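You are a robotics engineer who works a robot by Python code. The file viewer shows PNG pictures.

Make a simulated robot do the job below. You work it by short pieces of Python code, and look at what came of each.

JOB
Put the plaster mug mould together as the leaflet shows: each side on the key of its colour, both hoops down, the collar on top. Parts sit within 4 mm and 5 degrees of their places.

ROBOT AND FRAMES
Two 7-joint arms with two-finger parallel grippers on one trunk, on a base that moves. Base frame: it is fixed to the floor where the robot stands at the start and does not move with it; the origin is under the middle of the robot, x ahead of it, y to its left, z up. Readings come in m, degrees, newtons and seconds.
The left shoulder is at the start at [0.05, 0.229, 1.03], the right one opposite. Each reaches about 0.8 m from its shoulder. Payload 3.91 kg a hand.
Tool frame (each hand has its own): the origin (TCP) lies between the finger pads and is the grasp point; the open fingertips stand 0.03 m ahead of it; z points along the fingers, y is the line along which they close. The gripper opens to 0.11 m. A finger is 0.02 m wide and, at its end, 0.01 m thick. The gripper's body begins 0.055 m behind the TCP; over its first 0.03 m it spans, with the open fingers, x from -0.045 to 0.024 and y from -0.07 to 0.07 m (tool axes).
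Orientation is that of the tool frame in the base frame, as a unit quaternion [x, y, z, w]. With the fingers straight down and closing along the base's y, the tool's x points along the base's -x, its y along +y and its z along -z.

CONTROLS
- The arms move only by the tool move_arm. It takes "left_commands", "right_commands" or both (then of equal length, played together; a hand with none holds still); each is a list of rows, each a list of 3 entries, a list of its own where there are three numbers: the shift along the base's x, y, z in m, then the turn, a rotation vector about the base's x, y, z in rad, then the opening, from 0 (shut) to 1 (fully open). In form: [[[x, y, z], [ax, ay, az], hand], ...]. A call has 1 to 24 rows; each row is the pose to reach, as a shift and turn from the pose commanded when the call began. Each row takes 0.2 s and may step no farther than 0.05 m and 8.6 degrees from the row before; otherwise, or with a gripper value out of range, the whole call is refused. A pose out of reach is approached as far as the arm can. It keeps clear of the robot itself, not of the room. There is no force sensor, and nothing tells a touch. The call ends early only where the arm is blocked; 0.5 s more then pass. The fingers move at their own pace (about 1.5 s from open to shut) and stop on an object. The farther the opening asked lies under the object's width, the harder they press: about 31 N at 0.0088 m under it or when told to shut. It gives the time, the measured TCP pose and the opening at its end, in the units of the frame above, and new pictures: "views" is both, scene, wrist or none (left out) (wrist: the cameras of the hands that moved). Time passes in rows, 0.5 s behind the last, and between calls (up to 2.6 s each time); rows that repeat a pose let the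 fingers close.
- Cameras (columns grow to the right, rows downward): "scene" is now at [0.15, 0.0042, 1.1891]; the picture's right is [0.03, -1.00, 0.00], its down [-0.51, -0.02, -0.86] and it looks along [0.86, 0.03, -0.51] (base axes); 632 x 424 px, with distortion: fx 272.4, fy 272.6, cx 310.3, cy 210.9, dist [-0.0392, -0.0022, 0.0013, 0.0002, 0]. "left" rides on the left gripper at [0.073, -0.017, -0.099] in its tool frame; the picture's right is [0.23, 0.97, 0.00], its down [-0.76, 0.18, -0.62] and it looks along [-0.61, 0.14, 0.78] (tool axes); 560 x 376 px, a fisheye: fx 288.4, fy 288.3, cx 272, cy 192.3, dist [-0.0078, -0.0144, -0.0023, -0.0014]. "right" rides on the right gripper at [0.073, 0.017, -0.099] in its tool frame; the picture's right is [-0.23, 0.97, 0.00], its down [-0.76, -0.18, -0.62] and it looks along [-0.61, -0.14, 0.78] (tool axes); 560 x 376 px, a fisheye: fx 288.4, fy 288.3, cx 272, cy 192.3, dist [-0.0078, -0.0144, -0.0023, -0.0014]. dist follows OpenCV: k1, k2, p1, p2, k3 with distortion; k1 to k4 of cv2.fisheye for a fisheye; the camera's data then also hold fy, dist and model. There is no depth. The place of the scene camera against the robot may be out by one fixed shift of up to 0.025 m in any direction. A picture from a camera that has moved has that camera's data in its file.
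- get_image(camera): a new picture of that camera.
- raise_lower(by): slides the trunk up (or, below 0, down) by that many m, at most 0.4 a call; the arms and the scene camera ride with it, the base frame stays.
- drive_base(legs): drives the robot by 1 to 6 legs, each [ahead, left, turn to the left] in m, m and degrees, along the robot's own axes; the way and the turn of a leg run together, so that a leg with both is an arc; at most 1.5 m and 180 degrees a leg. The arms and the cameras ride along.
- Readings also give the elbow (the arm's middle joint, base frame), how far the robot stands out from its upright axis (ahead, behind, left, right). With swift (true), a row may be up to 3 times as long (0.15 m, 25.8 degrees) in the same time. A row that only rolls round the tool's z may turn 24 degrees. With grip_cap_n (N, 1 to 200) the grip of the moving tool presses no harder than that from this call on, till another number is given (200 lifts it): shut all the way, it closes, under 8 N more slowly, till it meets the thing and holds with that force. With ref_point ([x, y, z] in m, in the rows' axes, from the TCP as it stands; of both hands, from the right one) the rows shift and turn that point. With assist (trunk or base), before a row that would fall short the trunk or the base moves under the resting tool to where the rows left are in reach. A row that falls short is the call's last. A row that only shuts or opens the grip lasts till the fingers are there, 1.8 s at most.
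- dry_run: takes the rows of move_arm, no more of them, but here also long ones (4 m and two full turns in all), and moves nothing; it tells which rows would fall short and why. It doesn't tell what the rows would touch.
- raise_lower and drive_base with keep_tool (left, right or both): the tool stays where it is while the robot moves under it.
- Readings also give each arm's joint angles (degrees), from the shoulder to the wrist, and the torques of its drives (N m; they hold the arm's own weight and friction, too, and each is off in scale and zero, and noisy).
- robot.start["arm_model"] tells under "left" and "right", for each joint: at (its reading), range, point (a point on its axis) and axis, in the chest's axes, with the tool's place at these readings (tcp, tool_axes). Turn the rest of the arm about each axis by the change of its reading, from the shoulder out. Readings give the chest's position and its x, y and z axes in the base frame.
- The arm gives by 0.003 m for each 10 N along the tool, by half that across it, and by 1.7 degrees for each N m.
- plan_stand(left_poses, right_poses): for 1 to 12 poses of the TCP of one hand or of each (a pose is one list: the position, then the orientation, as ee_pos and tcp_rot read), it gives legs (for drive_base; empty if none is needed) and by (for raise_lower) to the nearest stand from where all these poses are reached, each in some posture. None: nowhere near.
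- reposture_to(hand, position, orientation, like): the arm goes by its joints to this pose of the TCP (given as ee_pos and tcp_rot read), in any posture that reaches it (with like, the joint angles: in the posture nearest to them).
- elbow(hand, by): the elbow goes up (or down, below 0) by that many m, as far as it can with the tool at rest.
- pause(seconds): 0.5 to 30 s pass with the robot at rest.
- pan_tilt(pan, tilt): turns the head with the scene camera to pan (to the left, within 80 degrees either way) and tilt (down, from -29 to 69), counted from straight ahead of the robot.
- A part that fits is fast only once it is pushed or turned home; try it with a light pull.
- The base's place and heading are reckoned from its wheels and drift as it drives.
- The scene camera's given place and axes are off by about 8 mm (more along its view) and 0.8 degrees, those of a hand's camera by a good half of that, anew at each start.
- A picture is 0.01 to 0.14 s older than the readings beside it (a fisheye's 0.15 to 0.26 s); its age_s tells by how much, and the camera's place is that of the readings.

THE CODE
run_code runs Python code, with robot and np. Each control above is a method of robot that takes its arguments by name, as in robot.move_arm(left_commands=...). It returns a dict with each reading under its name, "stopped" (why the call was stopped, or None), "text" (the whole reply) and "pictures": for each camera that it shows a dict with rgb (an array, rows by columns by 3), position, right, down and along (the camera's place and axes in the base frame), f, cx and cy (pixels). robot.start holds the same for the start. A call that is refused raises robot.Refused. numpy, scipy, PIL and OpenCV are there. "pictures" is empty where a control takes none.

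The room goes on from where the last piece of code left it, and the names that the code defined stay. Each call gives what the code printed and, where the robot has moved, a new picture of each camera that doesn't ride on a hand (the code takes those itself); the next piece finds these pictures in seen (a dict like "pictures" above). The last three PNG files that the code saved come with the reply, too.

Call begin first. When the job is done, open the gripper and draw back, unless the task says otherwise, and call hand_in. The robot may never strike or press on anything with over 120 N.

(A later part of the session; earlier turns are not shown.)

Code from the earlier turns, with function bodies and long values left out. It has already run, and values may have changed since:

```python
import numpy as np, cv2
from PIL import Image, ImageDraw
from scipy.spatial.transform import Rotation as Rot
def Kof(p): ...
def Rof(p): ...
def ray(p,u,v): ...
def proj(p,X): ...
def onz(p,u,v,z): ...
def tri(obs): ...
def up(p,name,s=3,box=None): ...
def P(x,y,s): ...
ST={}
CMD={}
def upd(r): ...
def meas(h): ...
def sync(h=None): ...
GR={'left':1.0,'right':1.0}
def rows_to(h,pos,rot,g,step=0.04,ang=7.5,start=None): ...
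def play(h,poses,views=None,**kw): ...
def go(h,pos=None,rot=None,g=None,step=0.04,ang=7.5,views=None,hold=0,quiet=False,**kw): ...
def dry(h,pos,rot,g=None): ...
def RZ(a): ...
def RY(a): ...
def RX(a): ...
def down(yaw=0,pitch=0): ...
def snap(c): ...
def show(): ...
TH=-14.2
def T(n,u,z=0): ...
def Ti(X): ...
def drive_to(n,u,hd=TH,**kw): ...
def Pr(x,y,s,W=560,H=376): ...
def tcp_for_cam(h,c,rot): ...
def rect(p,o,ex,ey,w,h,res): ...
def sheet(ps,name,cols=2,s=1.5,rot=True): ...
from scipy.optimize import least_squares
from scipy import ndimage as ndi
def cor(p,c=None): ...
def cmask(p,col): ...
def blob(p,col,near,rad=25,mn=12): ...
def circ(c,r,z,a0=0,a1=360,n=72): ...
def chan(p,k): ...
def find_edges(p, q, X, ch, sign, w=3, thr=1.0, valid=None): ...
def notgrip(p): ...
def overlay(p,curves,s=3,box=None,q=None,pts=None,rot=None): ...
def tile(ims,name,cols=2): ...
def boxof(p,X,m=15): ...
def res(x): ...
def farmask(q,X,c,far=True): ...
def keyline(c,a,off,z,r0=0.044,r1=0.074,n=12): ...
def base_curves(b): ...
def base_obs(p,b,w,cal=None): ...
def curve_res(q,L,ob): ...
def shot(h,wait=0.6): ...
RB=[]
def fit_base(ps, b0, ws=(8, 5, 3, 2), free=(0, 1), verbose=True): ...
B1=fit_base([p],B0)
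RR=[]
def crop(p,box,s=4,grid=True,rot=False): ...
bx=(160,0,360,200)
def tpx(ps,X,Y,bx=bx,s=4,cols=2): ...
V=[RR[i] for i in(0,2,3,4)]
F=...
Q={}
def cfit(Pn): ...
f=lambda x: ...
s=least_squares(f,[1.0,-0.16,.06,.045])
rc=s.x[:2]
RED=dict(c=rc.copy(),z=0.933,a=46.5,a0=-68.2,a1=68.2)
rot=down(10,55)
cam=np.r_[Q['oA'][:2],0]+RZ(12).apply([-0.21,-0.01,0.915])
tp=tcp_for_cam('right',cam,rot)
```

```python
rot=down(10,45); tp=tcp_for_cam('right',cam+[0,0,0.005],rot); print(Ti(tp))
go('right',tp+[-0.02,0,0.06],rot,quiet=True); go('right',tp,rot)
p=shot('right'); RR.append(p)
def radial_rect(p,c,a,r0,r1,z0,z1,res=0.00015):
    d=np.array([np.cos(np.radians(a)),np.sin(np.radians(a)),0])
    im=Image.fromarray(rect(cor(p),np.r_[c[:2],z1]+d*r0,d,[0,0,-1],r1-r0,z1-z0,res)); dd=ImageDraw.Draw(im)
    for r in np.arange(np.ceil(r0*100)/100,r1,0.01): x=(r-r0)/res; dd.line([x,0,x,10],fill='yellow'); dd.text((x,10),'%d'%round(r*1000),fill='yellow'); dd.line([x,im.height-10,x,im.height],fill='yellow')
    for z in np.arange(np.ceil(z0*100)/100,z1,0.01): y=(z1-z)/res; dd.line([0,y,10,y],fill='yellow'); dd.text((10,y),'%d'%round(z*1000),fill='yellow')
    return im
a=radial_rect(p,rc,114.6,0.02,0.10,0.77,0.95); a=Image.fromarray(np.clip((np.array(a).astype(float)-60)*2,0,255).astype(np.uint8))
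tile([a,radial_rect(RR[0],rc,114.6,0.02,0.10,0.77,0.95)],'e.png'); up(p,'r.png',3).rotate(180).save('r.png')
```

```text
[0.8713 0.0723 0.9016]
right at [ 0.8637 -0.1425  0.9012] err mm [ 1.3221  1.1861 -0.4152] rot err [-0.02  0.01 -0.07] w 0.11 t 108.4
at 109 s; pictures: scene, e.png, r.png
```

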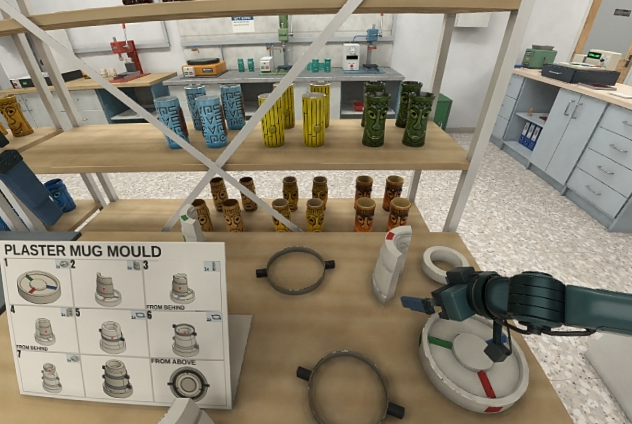

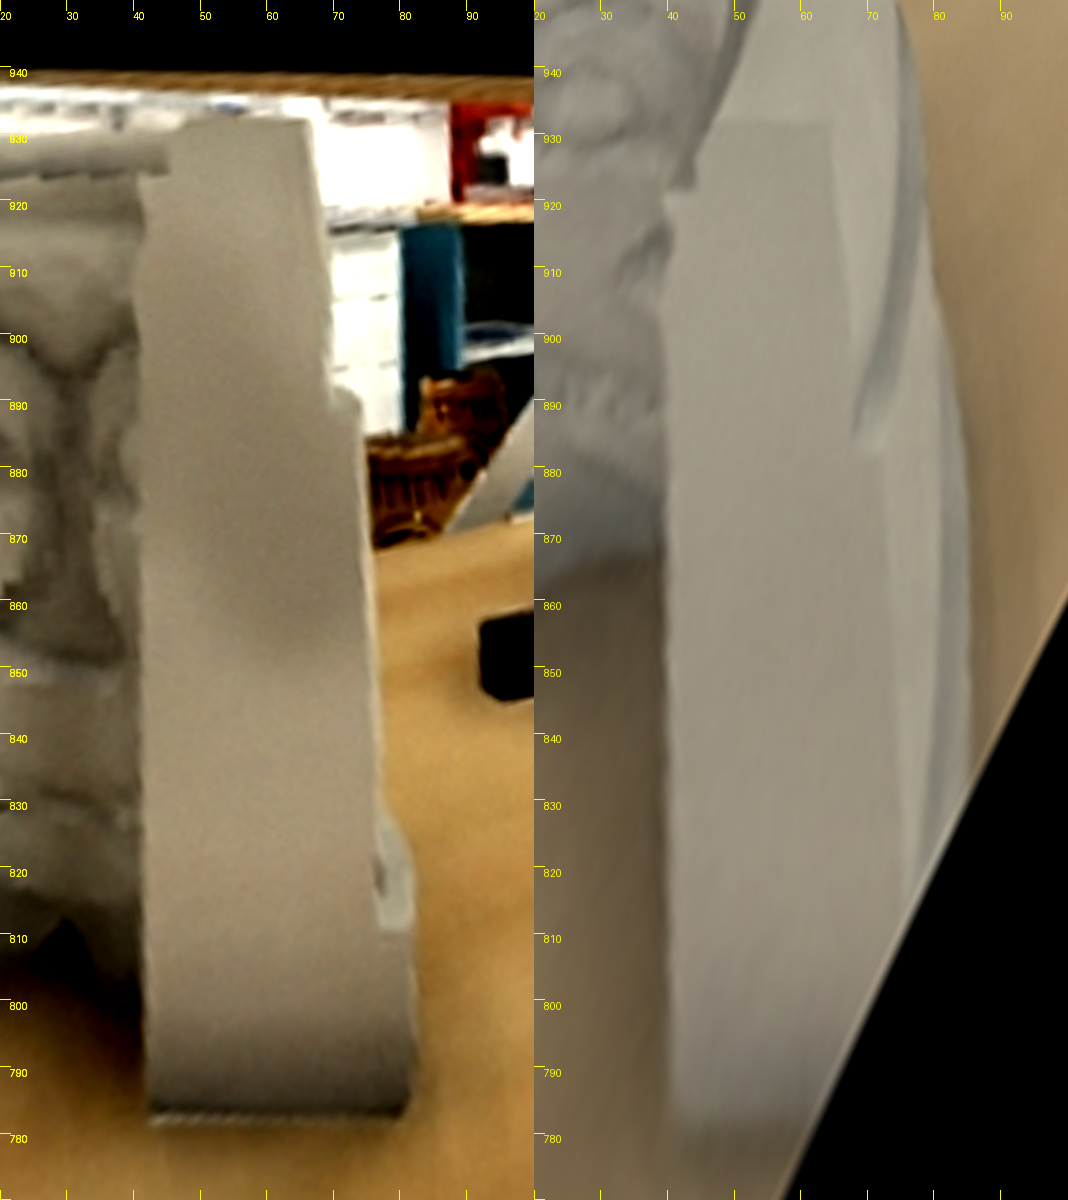

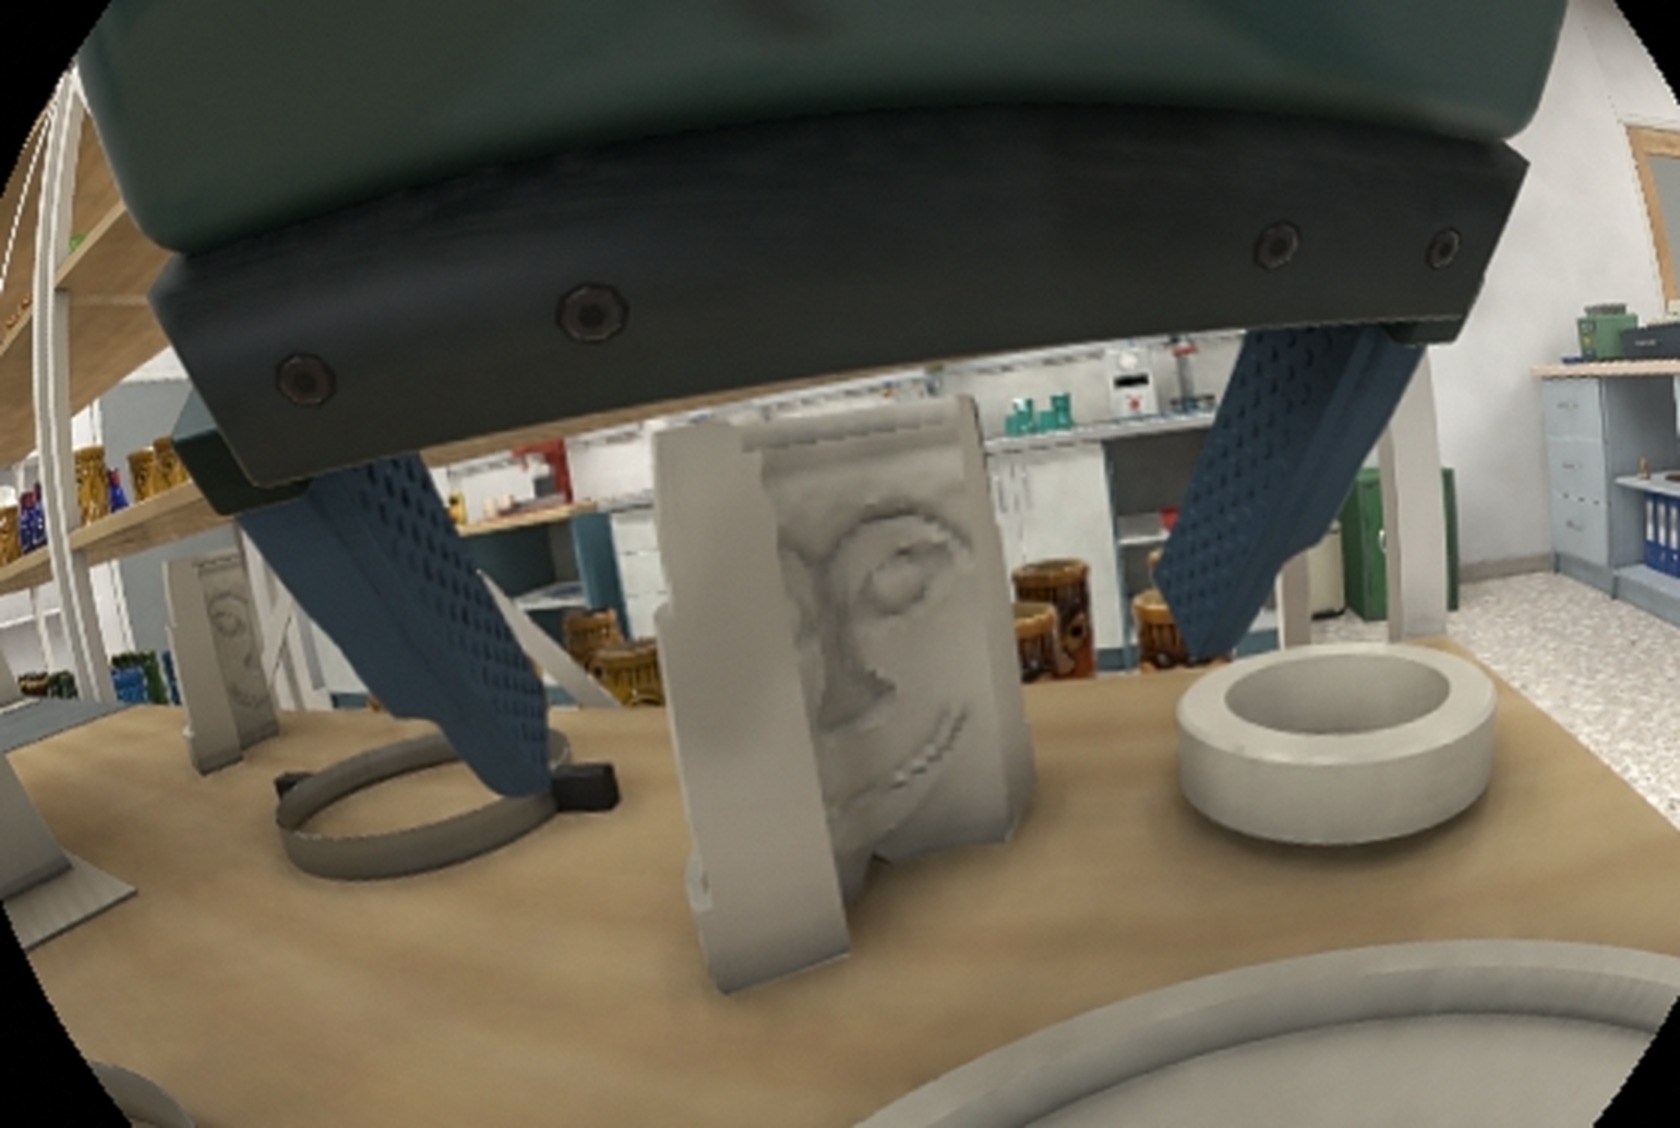

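```python
src4=r'''
def pol(r,a,z): a=np.radians(a); return np.array([r*np.cos(a),r*np.sin(a),z])
def arcl(r,z,a0,a1,n=30): return np.array([pol(r,a,z) for a in np.linspace(a0,a1,n)])
def seg(A,B,n=10): return np.linspace(np.array(A,float),np.array(B,float),n)
# side frame: origin on the axis at the top face, x through the key mark, z up
def side_curves(S):
    a0,a1=S['a0'],S['a1']; L={}
    L['to']=arcl(0.066,0,a0,a1,40); L['ti']=arcl(0.048,0,a0,a1,40)
    L['lu']=arcl(0.0727,-0.045,a0,a1,40); L['ll']=arcl(0.081,-0.122,a0,a1,40)
    L['fo']=arcl(0.0795,-0.150,a0,a1,40); L['fi']=arcl(0.0415,-0.150,a0,a1,30)
    for k,a in(('0',a0),('1',a1)):
        L['te'+k]=seg(pol(.049,a,0),pol(.065,a,0),8)
        L['ei'+k]=seg(pol(.0408,a,-0.012),pol(.041,a,-0.148),24)
        L['eo'+k]=np.r_[seg(pol(.066,a,0),pol(.0693,a,-0.045),10),seg(pol(.0727,a,-0.045),pol(.0765,a,-0.122),12),seg(pol(.081,a,-0.122),pol(.081,a,-0.147),6)]
        L['ef'+k]=seg(pol(.042,a,-0.15),pol(.079,a,-0.15),10)
    L['mo']=arcl(0.0638,0,-12,12,10); L['mi']=arcl(0.0502,0,-12,12,10)
    L['m0']=seg(pol(.0515,-13.8,0),pol(.0625,-13.8,0),6); L['m1']=seg(pol(.0515,13.8,0),pol(.0625,13.8,0),6)
    return L
def spose(S): return np.r_[S['c'][:2],S['z']],RZ(S['a'])
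def place(L,pose): return [pose[0]+pose[1].apply(X) for X in (L.values() if isinstance(L,dict) else L)]
def yawto(h,yaw_now,yaw,pos=None,pitch=0,**kw):
    # turn about the vertical the long or short way, as the two angles say
    p0,r0=CMD[h]; pos=p0 if pos is None else np.array(pos)
    n=max(1,int(np.ceil(max(abs(yaw-yaw_now)/7.5,np.linalg.norm(pos-p0)/kw.pop('step',0.03)))))
    ps=[(p0+(pos-p0)*i/n,RZ((yaw-yaw_now)*i/n)*r0,GR[h]) for i in range(1,n+1)]
    r=play(h,ps,**kw); p,q=meas(h); print(h,'at',p,'err',(p-pos)*1000,'j',ST[h+'_joint angles']); return r
def grip(h,g,n=4,**kw):
    r=play(h,[(CMD[h][0],CMD[h][1],g)]*n,**kw); print('width',ST[h+'_grip_width']); return r
'''
open('h4.py','w').write(src4); exec(src4)
go('right',T(0.86,0.08,1.0),down(-10,25),quiet=True)
gp=np.r_[rc,0.928]+pol(0.0543,46.5,0); grot=down(46.5-90,0)
go('right',gp+[0,0,0.075],grot,g=0.062/0.11)
go('right',gp+[0,0,0.045],grot)
p=shot('right'); RR.append(p)
overlay(p,place(side_curves(RED),spose(RED)),4,(120,0,420,260)).save('r.png'); show()
```

```text
right at [ 1.0095 -0.1145  1.0026] err mm [ 1.4567  0.6567 -0.4   ] rot err [ 0.17 -0.19 -0.08] w 0.0615 t 111.9
right at [ 1.0083 -0.1164  0.9724] err mm [ 0.2567 -1.2433 -0.6   ] rot err [ 0.06 -0.15 -0.04] w 0.0615 t 112.6
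time_s 113.2
left_ee_pos [0.8954, 0.4556, 1.1995]
left_tcp_rot [0.122, 0.989, -0.011, 0.087]
left_grip_width 0.1099
left_joint angles [111.2, 75.9, -74.6, 116.4, 105.0, -112.0, 43.7]
left_elbow [0.7221, 0.6819, 1.232]
right_ee_pos [1.0083, -0.1164, 0.9723]
right_tcp_rot [0.373, 0.928, 0.003, 0.002]
right_grip_width 0.0615
right_joint angles [85.6, 22.2, -87.6, 55.5, -93.8, 88.0, -117.1]
right_elbow [0.7185, -0.1949, 1.1708]
robot x, y, heading [0.4652, 0.2054, -14.1]
stands out [0.654, 0.295, 0.59, 0.39]
chest position [0.4644, 0.2058, 1.1948]
trunk travel left (down, up) [-0.415, 0.088]
head pan, tilt [0.0, 35.0]
at 113 s; pictures: scene, r.png
```

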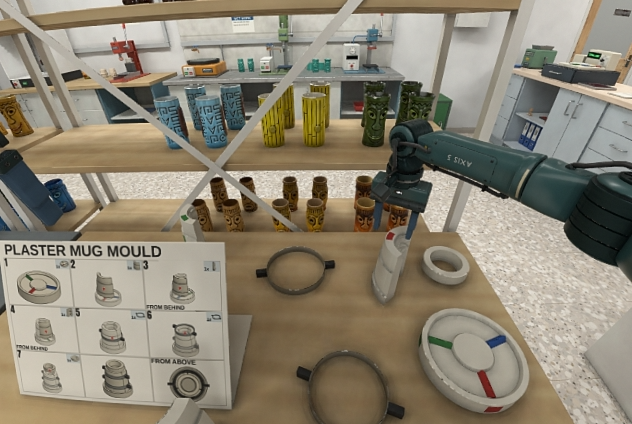

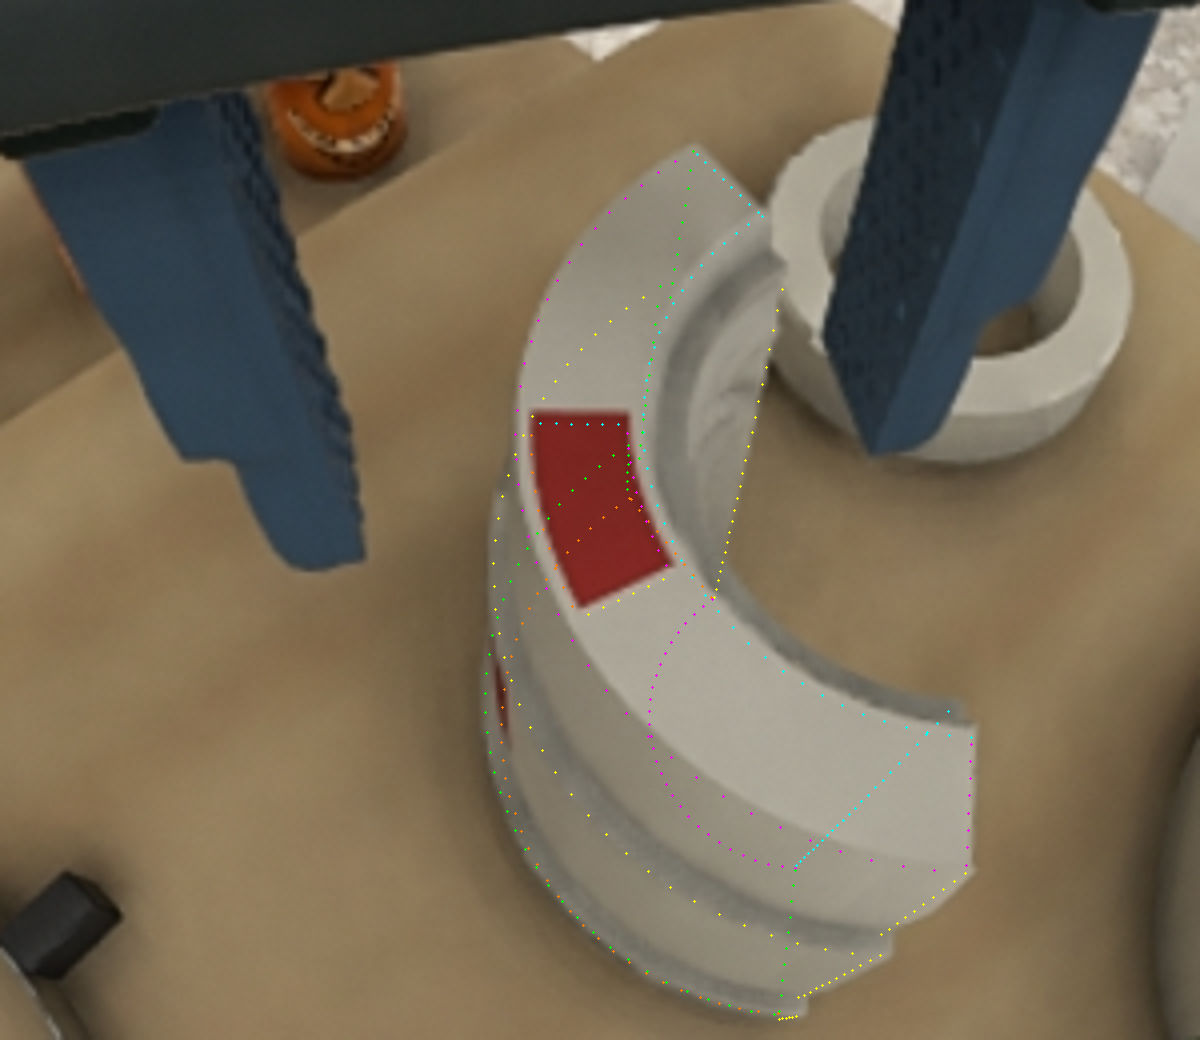

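```python
go('right',gp,grot,step=0.015)
Pa=shot('right')
grip('right',0.036/0.11,3); grip('right',0.030/0.11,2); grip('right',0.024/0.11,2); grip('right',0.0,4)
Pb=shot('right'); print(meas('right')[0]-gp)
tile([overlay(q,place(side_curves(RED),spose(RED)),3,(130,0,420,280)) for q in(Pa,Pb)],'r.png')
```

```text
right at [ 1.0085 -0.1147  0.9263] err mm [ 0.4567  0.4567 -1.7   ] rot err [ 0.17 -0.19 -0.29] w 0.0615 t 114.3
width 0.0358
width 0.0303
width 0.0303
width 0.0301
[ 0.0011 -0.0007 -0.0003]
at 119 s; pictures: scene, r.png
```

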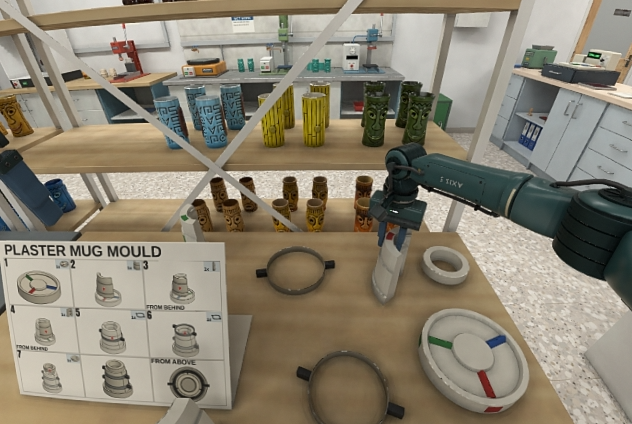

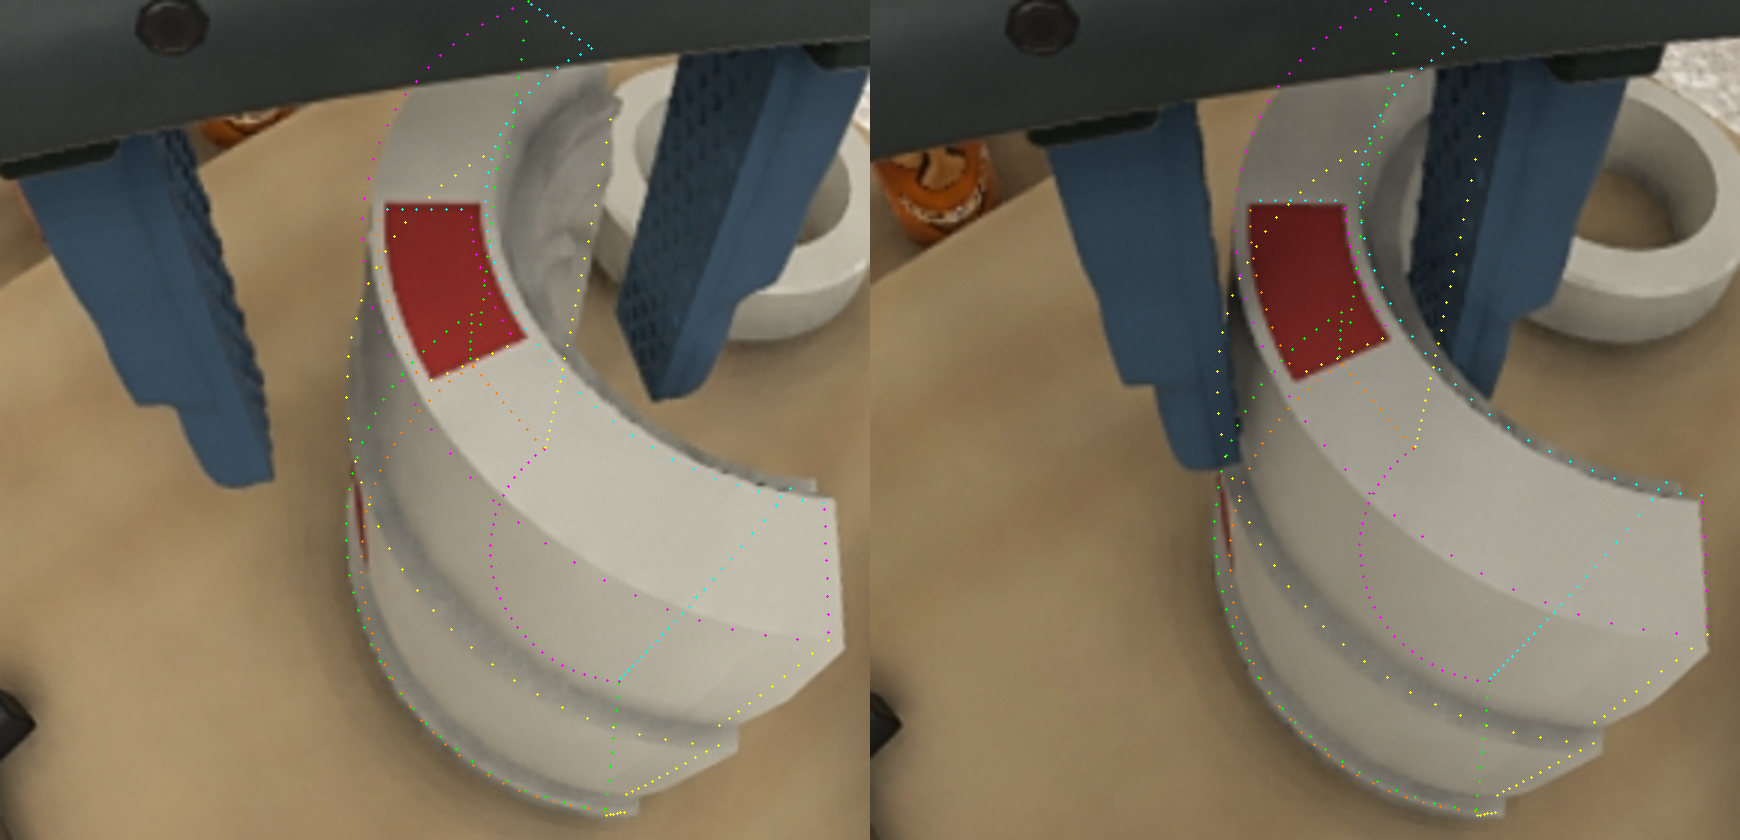

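```python
go('right',gp+[0,0,0.02],grot,step=0.007)
Pc=shot('right')
a=Pb['rgb'].astype(float).mean(2); b_=Pc['rgb'].astype(float).mean(2)
def anag(p1,p2,box,s=3):
    a=p1['rgb'].astype(float).mean(2); b_=p2['rgb'].astype(float).mean(2); b_*=a.mean()/b_.mean()
    im=Image.fromarray(np.clip(np.stack([a,b_,b_],2),0,255).astype(np.uint8)).crop(box); return im.resize((im.width*s,im.height*s),Image.BICUBIC).rotate(180)
tile([crop(Pc,(130,0,420,280),3,False).rotate(180),anag(Pb,Pc,(130,0,420,280))],'r.png')
```

```text
right at [ 1.0083 -0.1147  0.9464] err mm [ 0.2567  0.4567 -1.6   ] rot err [-0.11  0.04 -0.19] w 0.0301 t 120.3
at 121 s; pictures: scene, r.png
```

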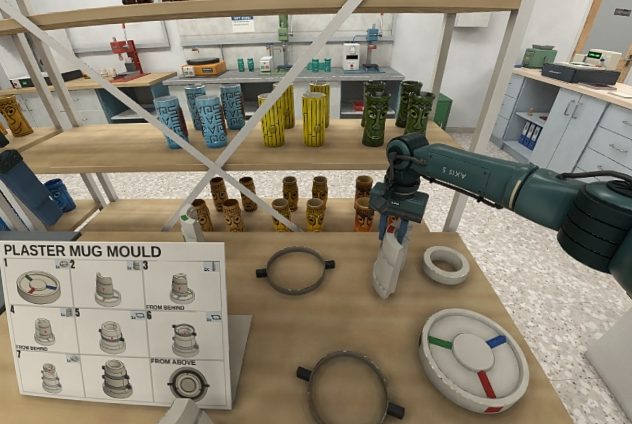

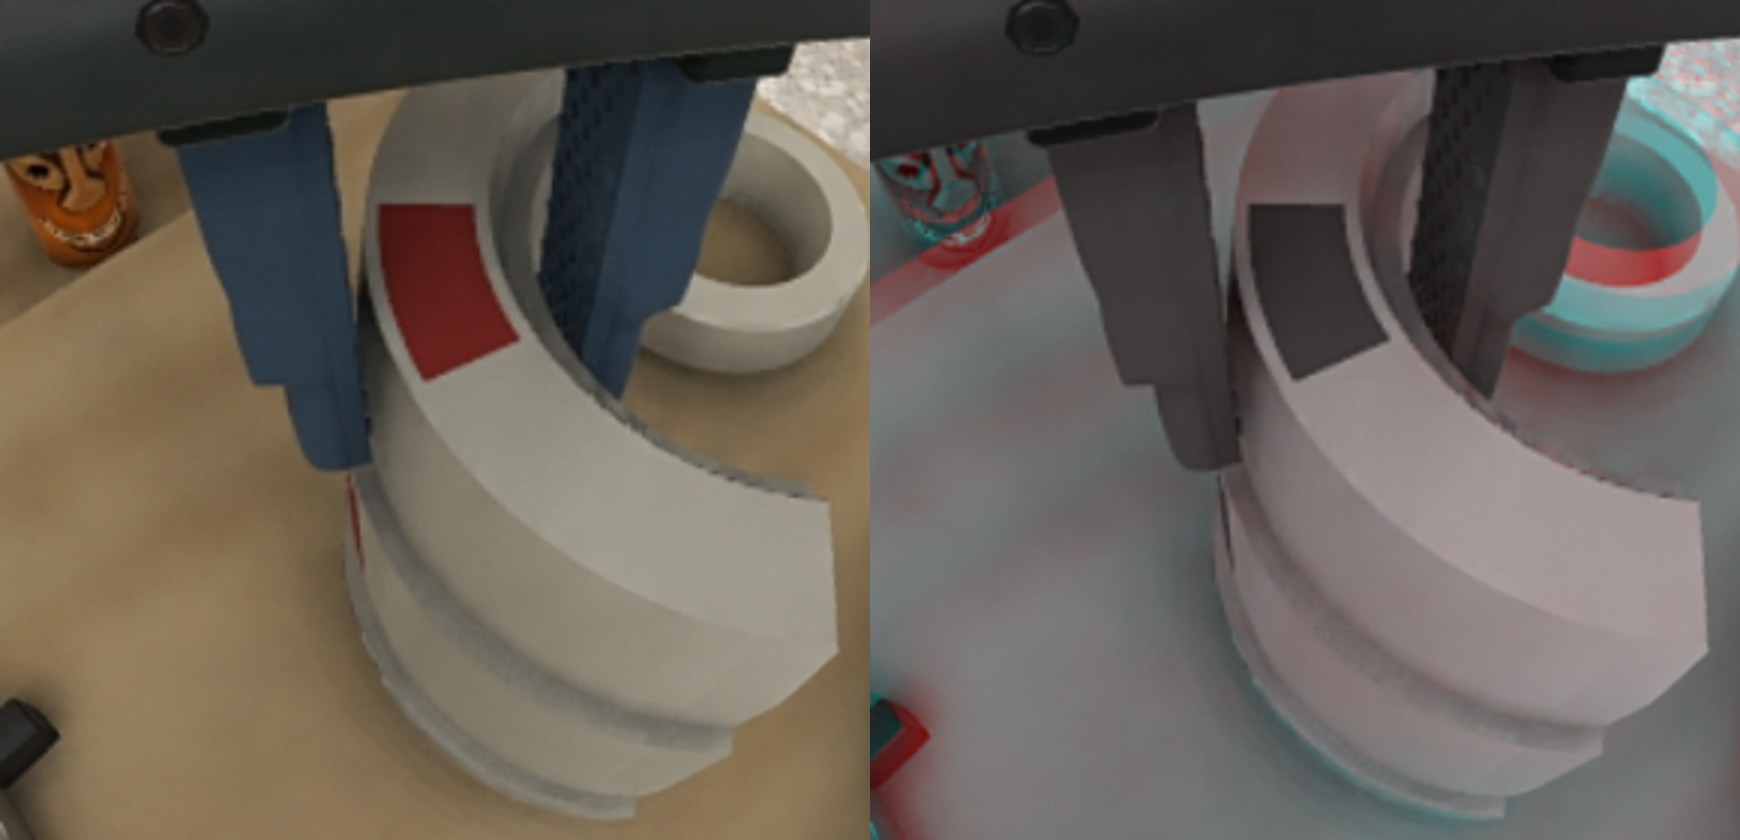

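```python
go('right',gp+[0,0,0.09],grot,step=0.02)
B=B1.copy(); print(B)
ka=B[8]; tgt=np.r_[B[:2],0]+pol(0.0543,ka,0)
go('right',np.r_[B[:2],1.02],grot,step=0.025)
yawto('right',-43.5,ka-90-360,pos=tgt+[0,0,1.01])
Pd=shot('right'); overlay(Pd,base_curves(B),3).save('r.png'); show()
```

```text
right at [ 1.0083 -0.1153  1.018 ] err mm [ 0.2567 -0.1433  0.    ] rot err [-0.11  0.04 -0.19] w 0.0301 t 122.0
[  0.7725  -0.1873   0.096    0.0863   0.8203   0.0372   0.8205   0.8133 164.6162  55.1612 -85.6613   0.0074]
right at [ 0.7731 -0.1864  1.0191] err mm [ 0.6108  0.8552 -0.9   ] rot err [ 0.    0.   -0.19] w 0.0301 t 124.5
right at [ 0.7225 -0.1728  1.0107] err [2.3652 0.0503 0.7   ] j [77.8, 76.7, -75.4, 128.7, -90.5, 93.8, 143.0]
time_s 132.6
left_ee_pos [0.8956, 0.4549, 1.199]
left_tcp_rot [0.122, 0.989, -0.01, 0.086]
left_grip_width 0.1099
left_joint angles [111.1, 76.0, -74.5, 116.4, 105.0, -112.0, 43.7]
left_elbow [0.7221, 0.6819, 1.232]
right_ee_pos [0.7227, -0.1729, 1.0108]
right_tcp_rot [-0.607, 0.795, 0.0, -0.001]
right_grip_width 0.0301
right_joint angles [77.8, 76.7, -75.4, 128.7, -90.5, 93.8, 142.8]
right_elbow [0.4711, -0.3428, 1.1777]
robot x, y, heading [0.4652, 0.2054, -14.1]
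stands out [0.398, 0.295, 0.589, 0.591]
chest position [0.4635, 0.2046, 1.1946]
trunk travel left (down, up) [-0.415, 0.088]
head pan, tilt [0.0, 35.0]
at 133 s; pictures: scene, r.png
```

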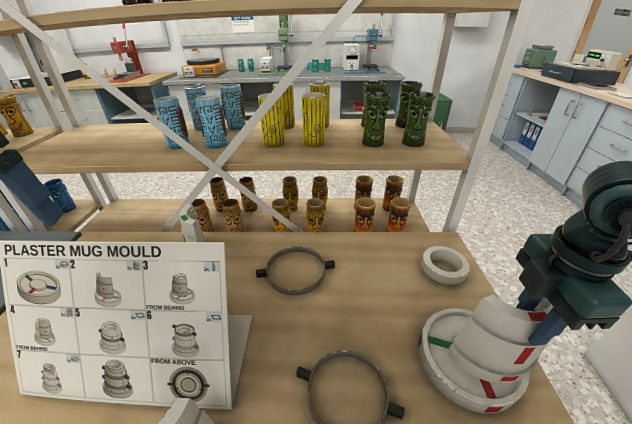

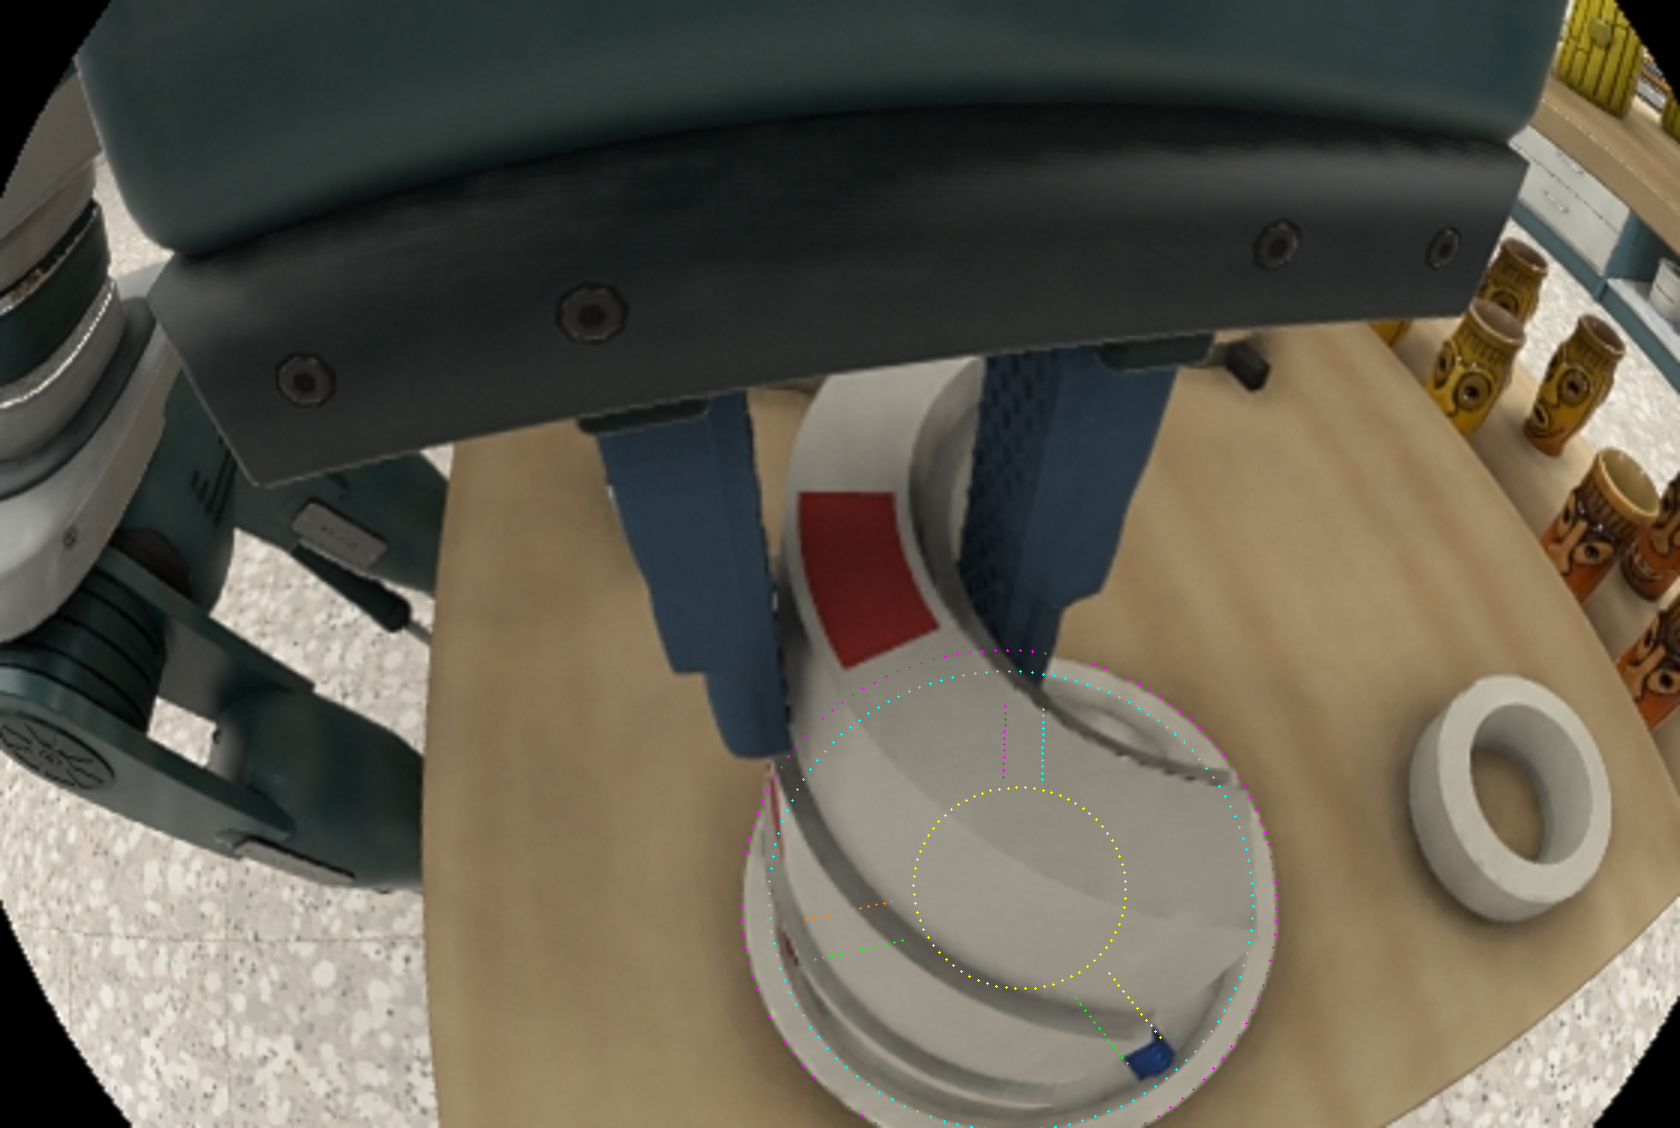

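```python
src5=r'''
SIDE_CH={'to':('L',1.5),'ti':('L',1.5),'mo':('S',8),'mi':('S',8),'m0':('S',8),'m1':('S',8),'te0':('S',3),'te1':('S',3),'ll':('S',3),'eo0':('S',3),'eo1':('S',3)}
def pmk(pose,x): return pose[0]+x[:3],Rot.from_rotvec(x[3:6])*pose[1]
def fit_side(ps,S,pose,keys=None,ws=(6,4,2,2),tilt=0.3,zs=0.002,verbose=True,ret=False):
    L=side_curves(S); keys=keys or list(SIDE_CH); L=[L[k] for k in keys]; x=np.zeros(6)
    NG=[notgrip(p) for p in ps]
    for w in ws:
        O=[]
        for p,ng in zip(ps,NG):
            q=cor(p); o=[]
            for j,(k,X) in enumerate(zip(keys,place(L,pmk(pose,x)))):
                ch,thr=SIDE_CH[k]
                va=ng if k[0]=='m' else ng&~ndi.binary_dilation(cmask(p,'r')|cmask(p,'g')|cmask(p,'b'),iterations=2)
                ix,uv,nr=find_edges(p,q,X,ch,0,w if k[0]!='m' else min(w,4),thr,va); o.append((j,ix,uv,nr))
            O.append(o)
        f=lambda x: np.concatenate([curve_res(cor(p),place(L,pmk(pose,x)),o) for p,o in zip(ps,O)]+[x[3:5]/np.radians(tilt)*1.0,[x[2]/zs]])
        s=least_squares(f,x,loss='soft_l1',f_scale=0.7,x_scale=[1e-3]*3+[1e-2]*3); x=s.x
    if verbose: print('side d mm',x[:3]*1000,'deg',np.degrees(x[3:]).round(2),'n',len(s.fun),'med',np.median(abs(s.fun)).round(2))
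    return pmk(pose,x)
def inv(P_): r=P_[1].inv(); return -r.apply(P_[0]),r
def mul(A,B): return A[0]+A[1].apply(B[0]),A[1]*B[1]
def tpose(p):
    # tool pose that belongs to the picture's camera pose
    h=p['hand']; R=Rof(p); U,_,Vt=np.linalg.svd(R@CAMR[h].T); r=Rot.from_matrix(U@Vt)
    return np.array(p['position'])-r.apply(CAMP[h]),r
def fit_rim(p,b0,ws=(8,5,3,2),valid=None,verbose=True,zs=0.0005):
    x=np.zeros(3); q=cor(p); ng=notgrip(p)
    if valid is not None: ng=ng&valid
    mk=lambda x: circ(b0[:2]+x[:2],b0[2],b0[4]+x[2],n=180)
    for w in ws:
        X=mk(x); ix,uv,nr=find_edges(p,q,X,'S',0,w,4,ng); k=farmask(q,X,b0)[ix]<0.0
        o=[(0,ix[k],uv[k],nr[k])]
        s=least_squares(lambda x: np.r_[curve_res(q,[mk(x)],o),x[2]/zs],x,loss='cauchy',f_scale=0.5,x_scale=1e-3); x=s.x
    if verbose: print('rim shift mm',x*1000,'n',len(s.fun),'med',np.median(abs(s.fun)).round(2))
    return x
def rel(p,H,b,ka):
    # held side against the base, both from one picture
    x=fit_rim(p,b); P_=mul(tpose(p),H); foot=P_[0]+P_[1].apply([0,0,-0.15])
    d=foot-np.r_[b[:2]+x[:2],b[7]+x[2]]; e=P_[1].apply([1,0,0]); zz=P_[1].apply([0,0,1])
    da=(np.degrees(np.arctan2(e[1],e[0]))-ka+180)%360-180
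    print('foot - base mm',d*1000,' radial,tang',RZ(-ka).apply(d)[:2]*1000,'yaw',round(da,2),'tilt',np.degrees(zz[:2]).round(2))
    return d,da,P_
'''
open('h5.py','w').write(src5); exec(src5)
allp=RB+RR
CAMP={}; CAMR={}
CAMP['right']=np.mean([p['tr'].inv().apply(p['position']-p['tp']) for p in allp],0); CAMR['right']=np.mean([p['tr'].inv().as_matrix()@Rof(p) for p in allp],0); print(CAMP,CAMR)
for q in(Pa,Pb):
    ps_=fit_side([q],RED,spose(RED)); H=mul(inv(tpose(q)),ps_); print(H[0],H[1].as_euler('xyz',degrees=True))
ps_=fit_side([Pc],RED,mul(tpose(Pc),H),tilt=1.0); H=mul(inv(tpose(Pc)),ps_); print(H[0],H[1].as_euler('xyz',degrees=True))
HR=H
d,da,P_=rel(Pd,H,B,ka)
tile([overlay(Pc,place(side_curves(RED),ps_),3,(130,0,420,280)),overlay(Pd,place(side_curves(RED),P_)+base_curves(B),3,(110,0,400,280))],'r.png')
```

```text
{'right': array([ 0.0733,  0.0173, -0.0984])} {'right': array([[-0.227 , -0.7618, -0.6068],
       [ 0.9739, -0.1772, -0.1418],
       [ 0.0005, -0.6231,  0.7821]])}
side d mm [-1.6446  0.0992  1.563 ] deg [ 0.99  0.46 -0.47] n 143 med 0.21
[ 0.0002 -0.0554 -0.0065] [-178.9635    0.0839   90.2776]
side d mm [-0.6426  1.3212  0.3607] deg [ 0.66  0.54 -0.38] n 143 med 0.21
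[ 0.0002 -0.0544 -0.0066] [-179.0336    0.1305   90.1696]
side d mm [-0.0192 -0.0084 -0.124 ] deg [ 0.09  0.1  -0.1 ] n 140 med 0.2
[ 0.0002 -0.0544 -0.0065] [-178.903     0.1292   90.2732]
rim shift mm [ 0.108  -1.1164 -0.875 ] n 106 med 0.07
foot - base mm [-0.0859 -0.9483 54.4056]  radial,tang [-0.1688  0.9371] yaw -0.19 tilt [0.41 1.05]
at 133 s; pictures: r.png
```

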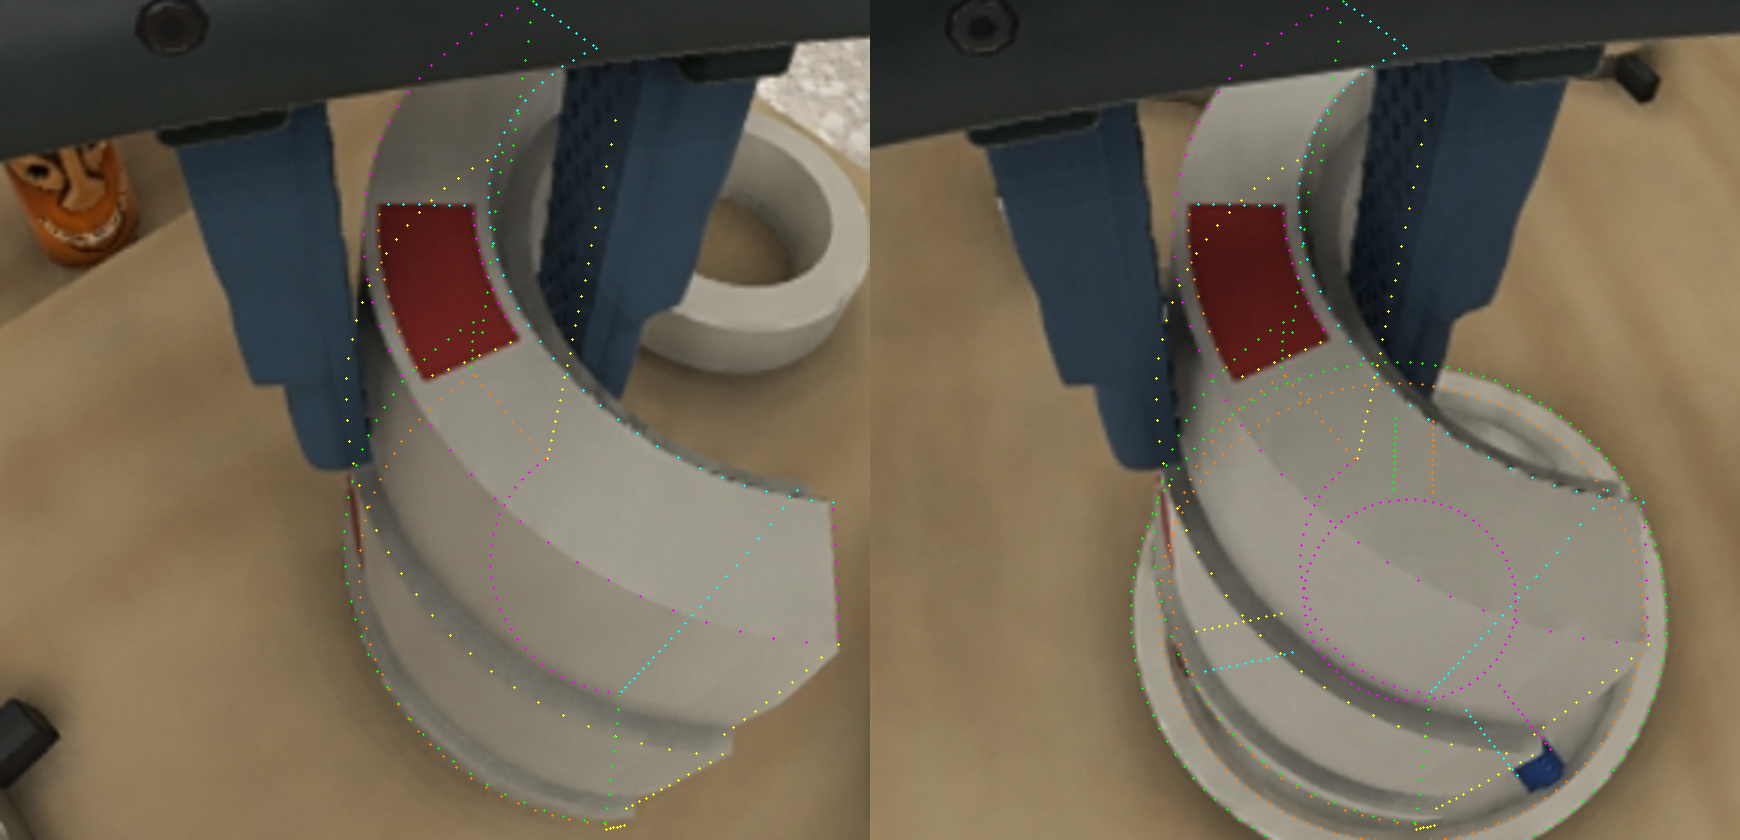

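```python
TOPK=['to','ti','mo','mi','m0','m1','te0','te1']
Hs=[]
for q in(Pa,Pb):
    ps_=fit_side([q],RED,spose(RED),keys=TOPK,tilt=0.01); H=mul(inv(tpose(q)),ps_); print(H[0],H[1].as_euler('xyz',degrees=True)); Hs.append(H)
HR=H
d,da,P_=rel(Pd,HR,B,ka)
go('right',CMD['right'][0]-[d[0],d[1],0.038],step=0.012)
Pe=shot('right'); d,da,P_=rel(Pe,HR,B,ka)
Se=shot('scene',0)
tile([overlay(Pe,place(side_curves(RED),P_)+base_curves(B),3,(110,0,400,280)),crop(Se,(390,270,570,424),5,False)],'r.png')
```

```text
side d mm [-1.3394 -0.3378  1.5684] deg [ 0.    0.   -0.19] n 103 med 0.14
[-0.0004 -0.0555 -0.0065] [-179.9792   -0.3129   89.9894]
side d mm [-0.3615  0.8991  0.0578] deg [ 0.    0.   -0.13] n 103 med 0.11
[-0.0003 -0.0545 -0.0063] [-179.877     0.0283   89.9202]
rim shift mm [ 0.108  -1.1164 -0.875 ] n 106 med 0.07
foot - base mm [ 1.0755  1.8965 54.1965]  radial,tang [-0.5338 -2.1139] yaw 0.16 tilt [0.05 0.14]
right at [ 0.7199 -0.1737  0.9724] err mm [0.8407 1.0468 0.4   ] rot err [-0.07  0.09  0.27] w 0.0301 t 133.9
rim shift mm [ 0.9084 -0.067  -1.7374] n 101 med 0.07
foot - base mm [-0.4064  0.0151 14.9929]  radial,tang [0.3958 0.0933] yaw 0.23 tilt [0.08 0.06]
at 134 s; pictures: scene, r.png
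```

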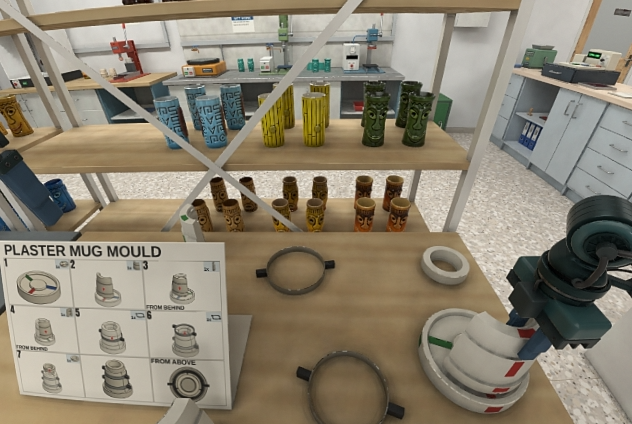

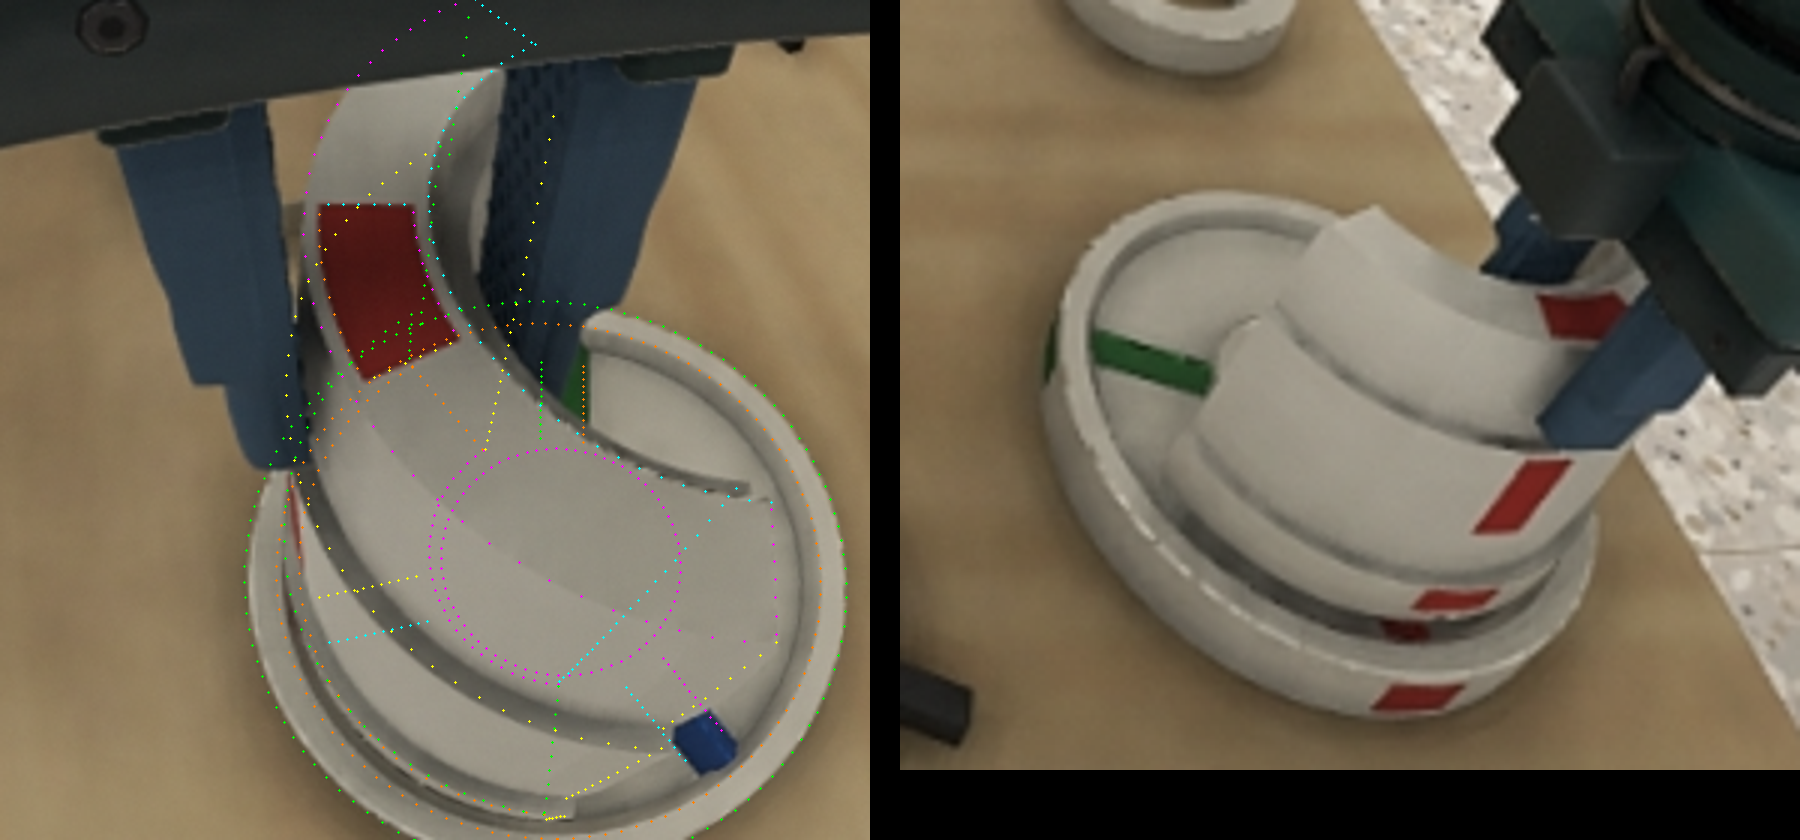

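```python
def lower_steps(h,steps,H,b,ka,S=None,keys=None):
    out=[]
    for dz in steps:
        r=go(h,CMD[h][0]-[0,0,dz],step=0.004,quiet=True)
        p=shot(h); x=fit_rim(p,b,verbose=False,zs=0.01); P_=mul(tpose(p),H)
        if S is not None:
            P2=fit_side([p],S,P_,keys=keys or TOPK,ws=(3,2),tilt=0.5,verbose=False); slip=(P2[0]-P_[0])*1000
        else: slip=None
        foot=P_[0]+P_[1].apply([0,0,-0.15]); d=foot-np.r_[b[:2]+x[:2],b[7]+x[2]]
        print('cmd z %.4f meas %.4f'%(CMD[h][0][2],meas(h)[0][2]),'foot-base',(d*1000).round(1),'rim',(x*1000).round(1),'slip',None if slip is None else slip.round(1),ST[h+'_joint torques'][:4],ST[h+'_grip_width'])
        out.append(p)
        if r['stopped']: break
    return out
o=lower_steps('right',[0.005,0.004,0.003,0.002,0.002],HR,B,ka,RED)
Se=shot('scene',0)
tile([crop(o[-1],(110,0,400,280),3,False).rotate(180),crop(Se,(390,270,570,424),5,False)],'r.png')
```

```text
cmd z 0.9670 meas 0.9667 foot-base [-0.1  0.1 10.1] rim [ 0.2 -0.5 -1.4] slip [-0.1 -0.2  0.3] [8.14, 3.96, 10.35, -0.13] 0.0301
cmd z 0.9630 meas 0.9635 foot-base [-0.2 -0.3  6.6] rim [ 2.  -1.3 -0. ] slip [-0.1 -0.3  0.2] [8.66, 3.31, 10.52, 0.18] 0.0301
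cmd z 0.9600 meas 0.9602 foot-base [-1.  -0.3  4.2] rim [ 1.3 -1.2 -0.8] slip [-0.1 -0.3  0.4] [8.42, 3.45, 10.61, 0.15] 0.0301
cmd z 0.9580 meas 0.9579 foot-base [-0.4  0.2  1.7] rim [-0.3 -0.7 -1.4] slip [-0.1 -0.3  0.3] [7.91, 3.93, 10.16, 0.14] 0.0301
cmd z 0.9560 meas 0.9576 foot-base [-0.3  0.5  1.4] rim [-0.3 -0.7 -1.4] slip [-0.2 -0.3  0.4] [6.89, 4.22, 9.0, -0.37] 0.0301
at 140 s; pictures: scene, r.png
```

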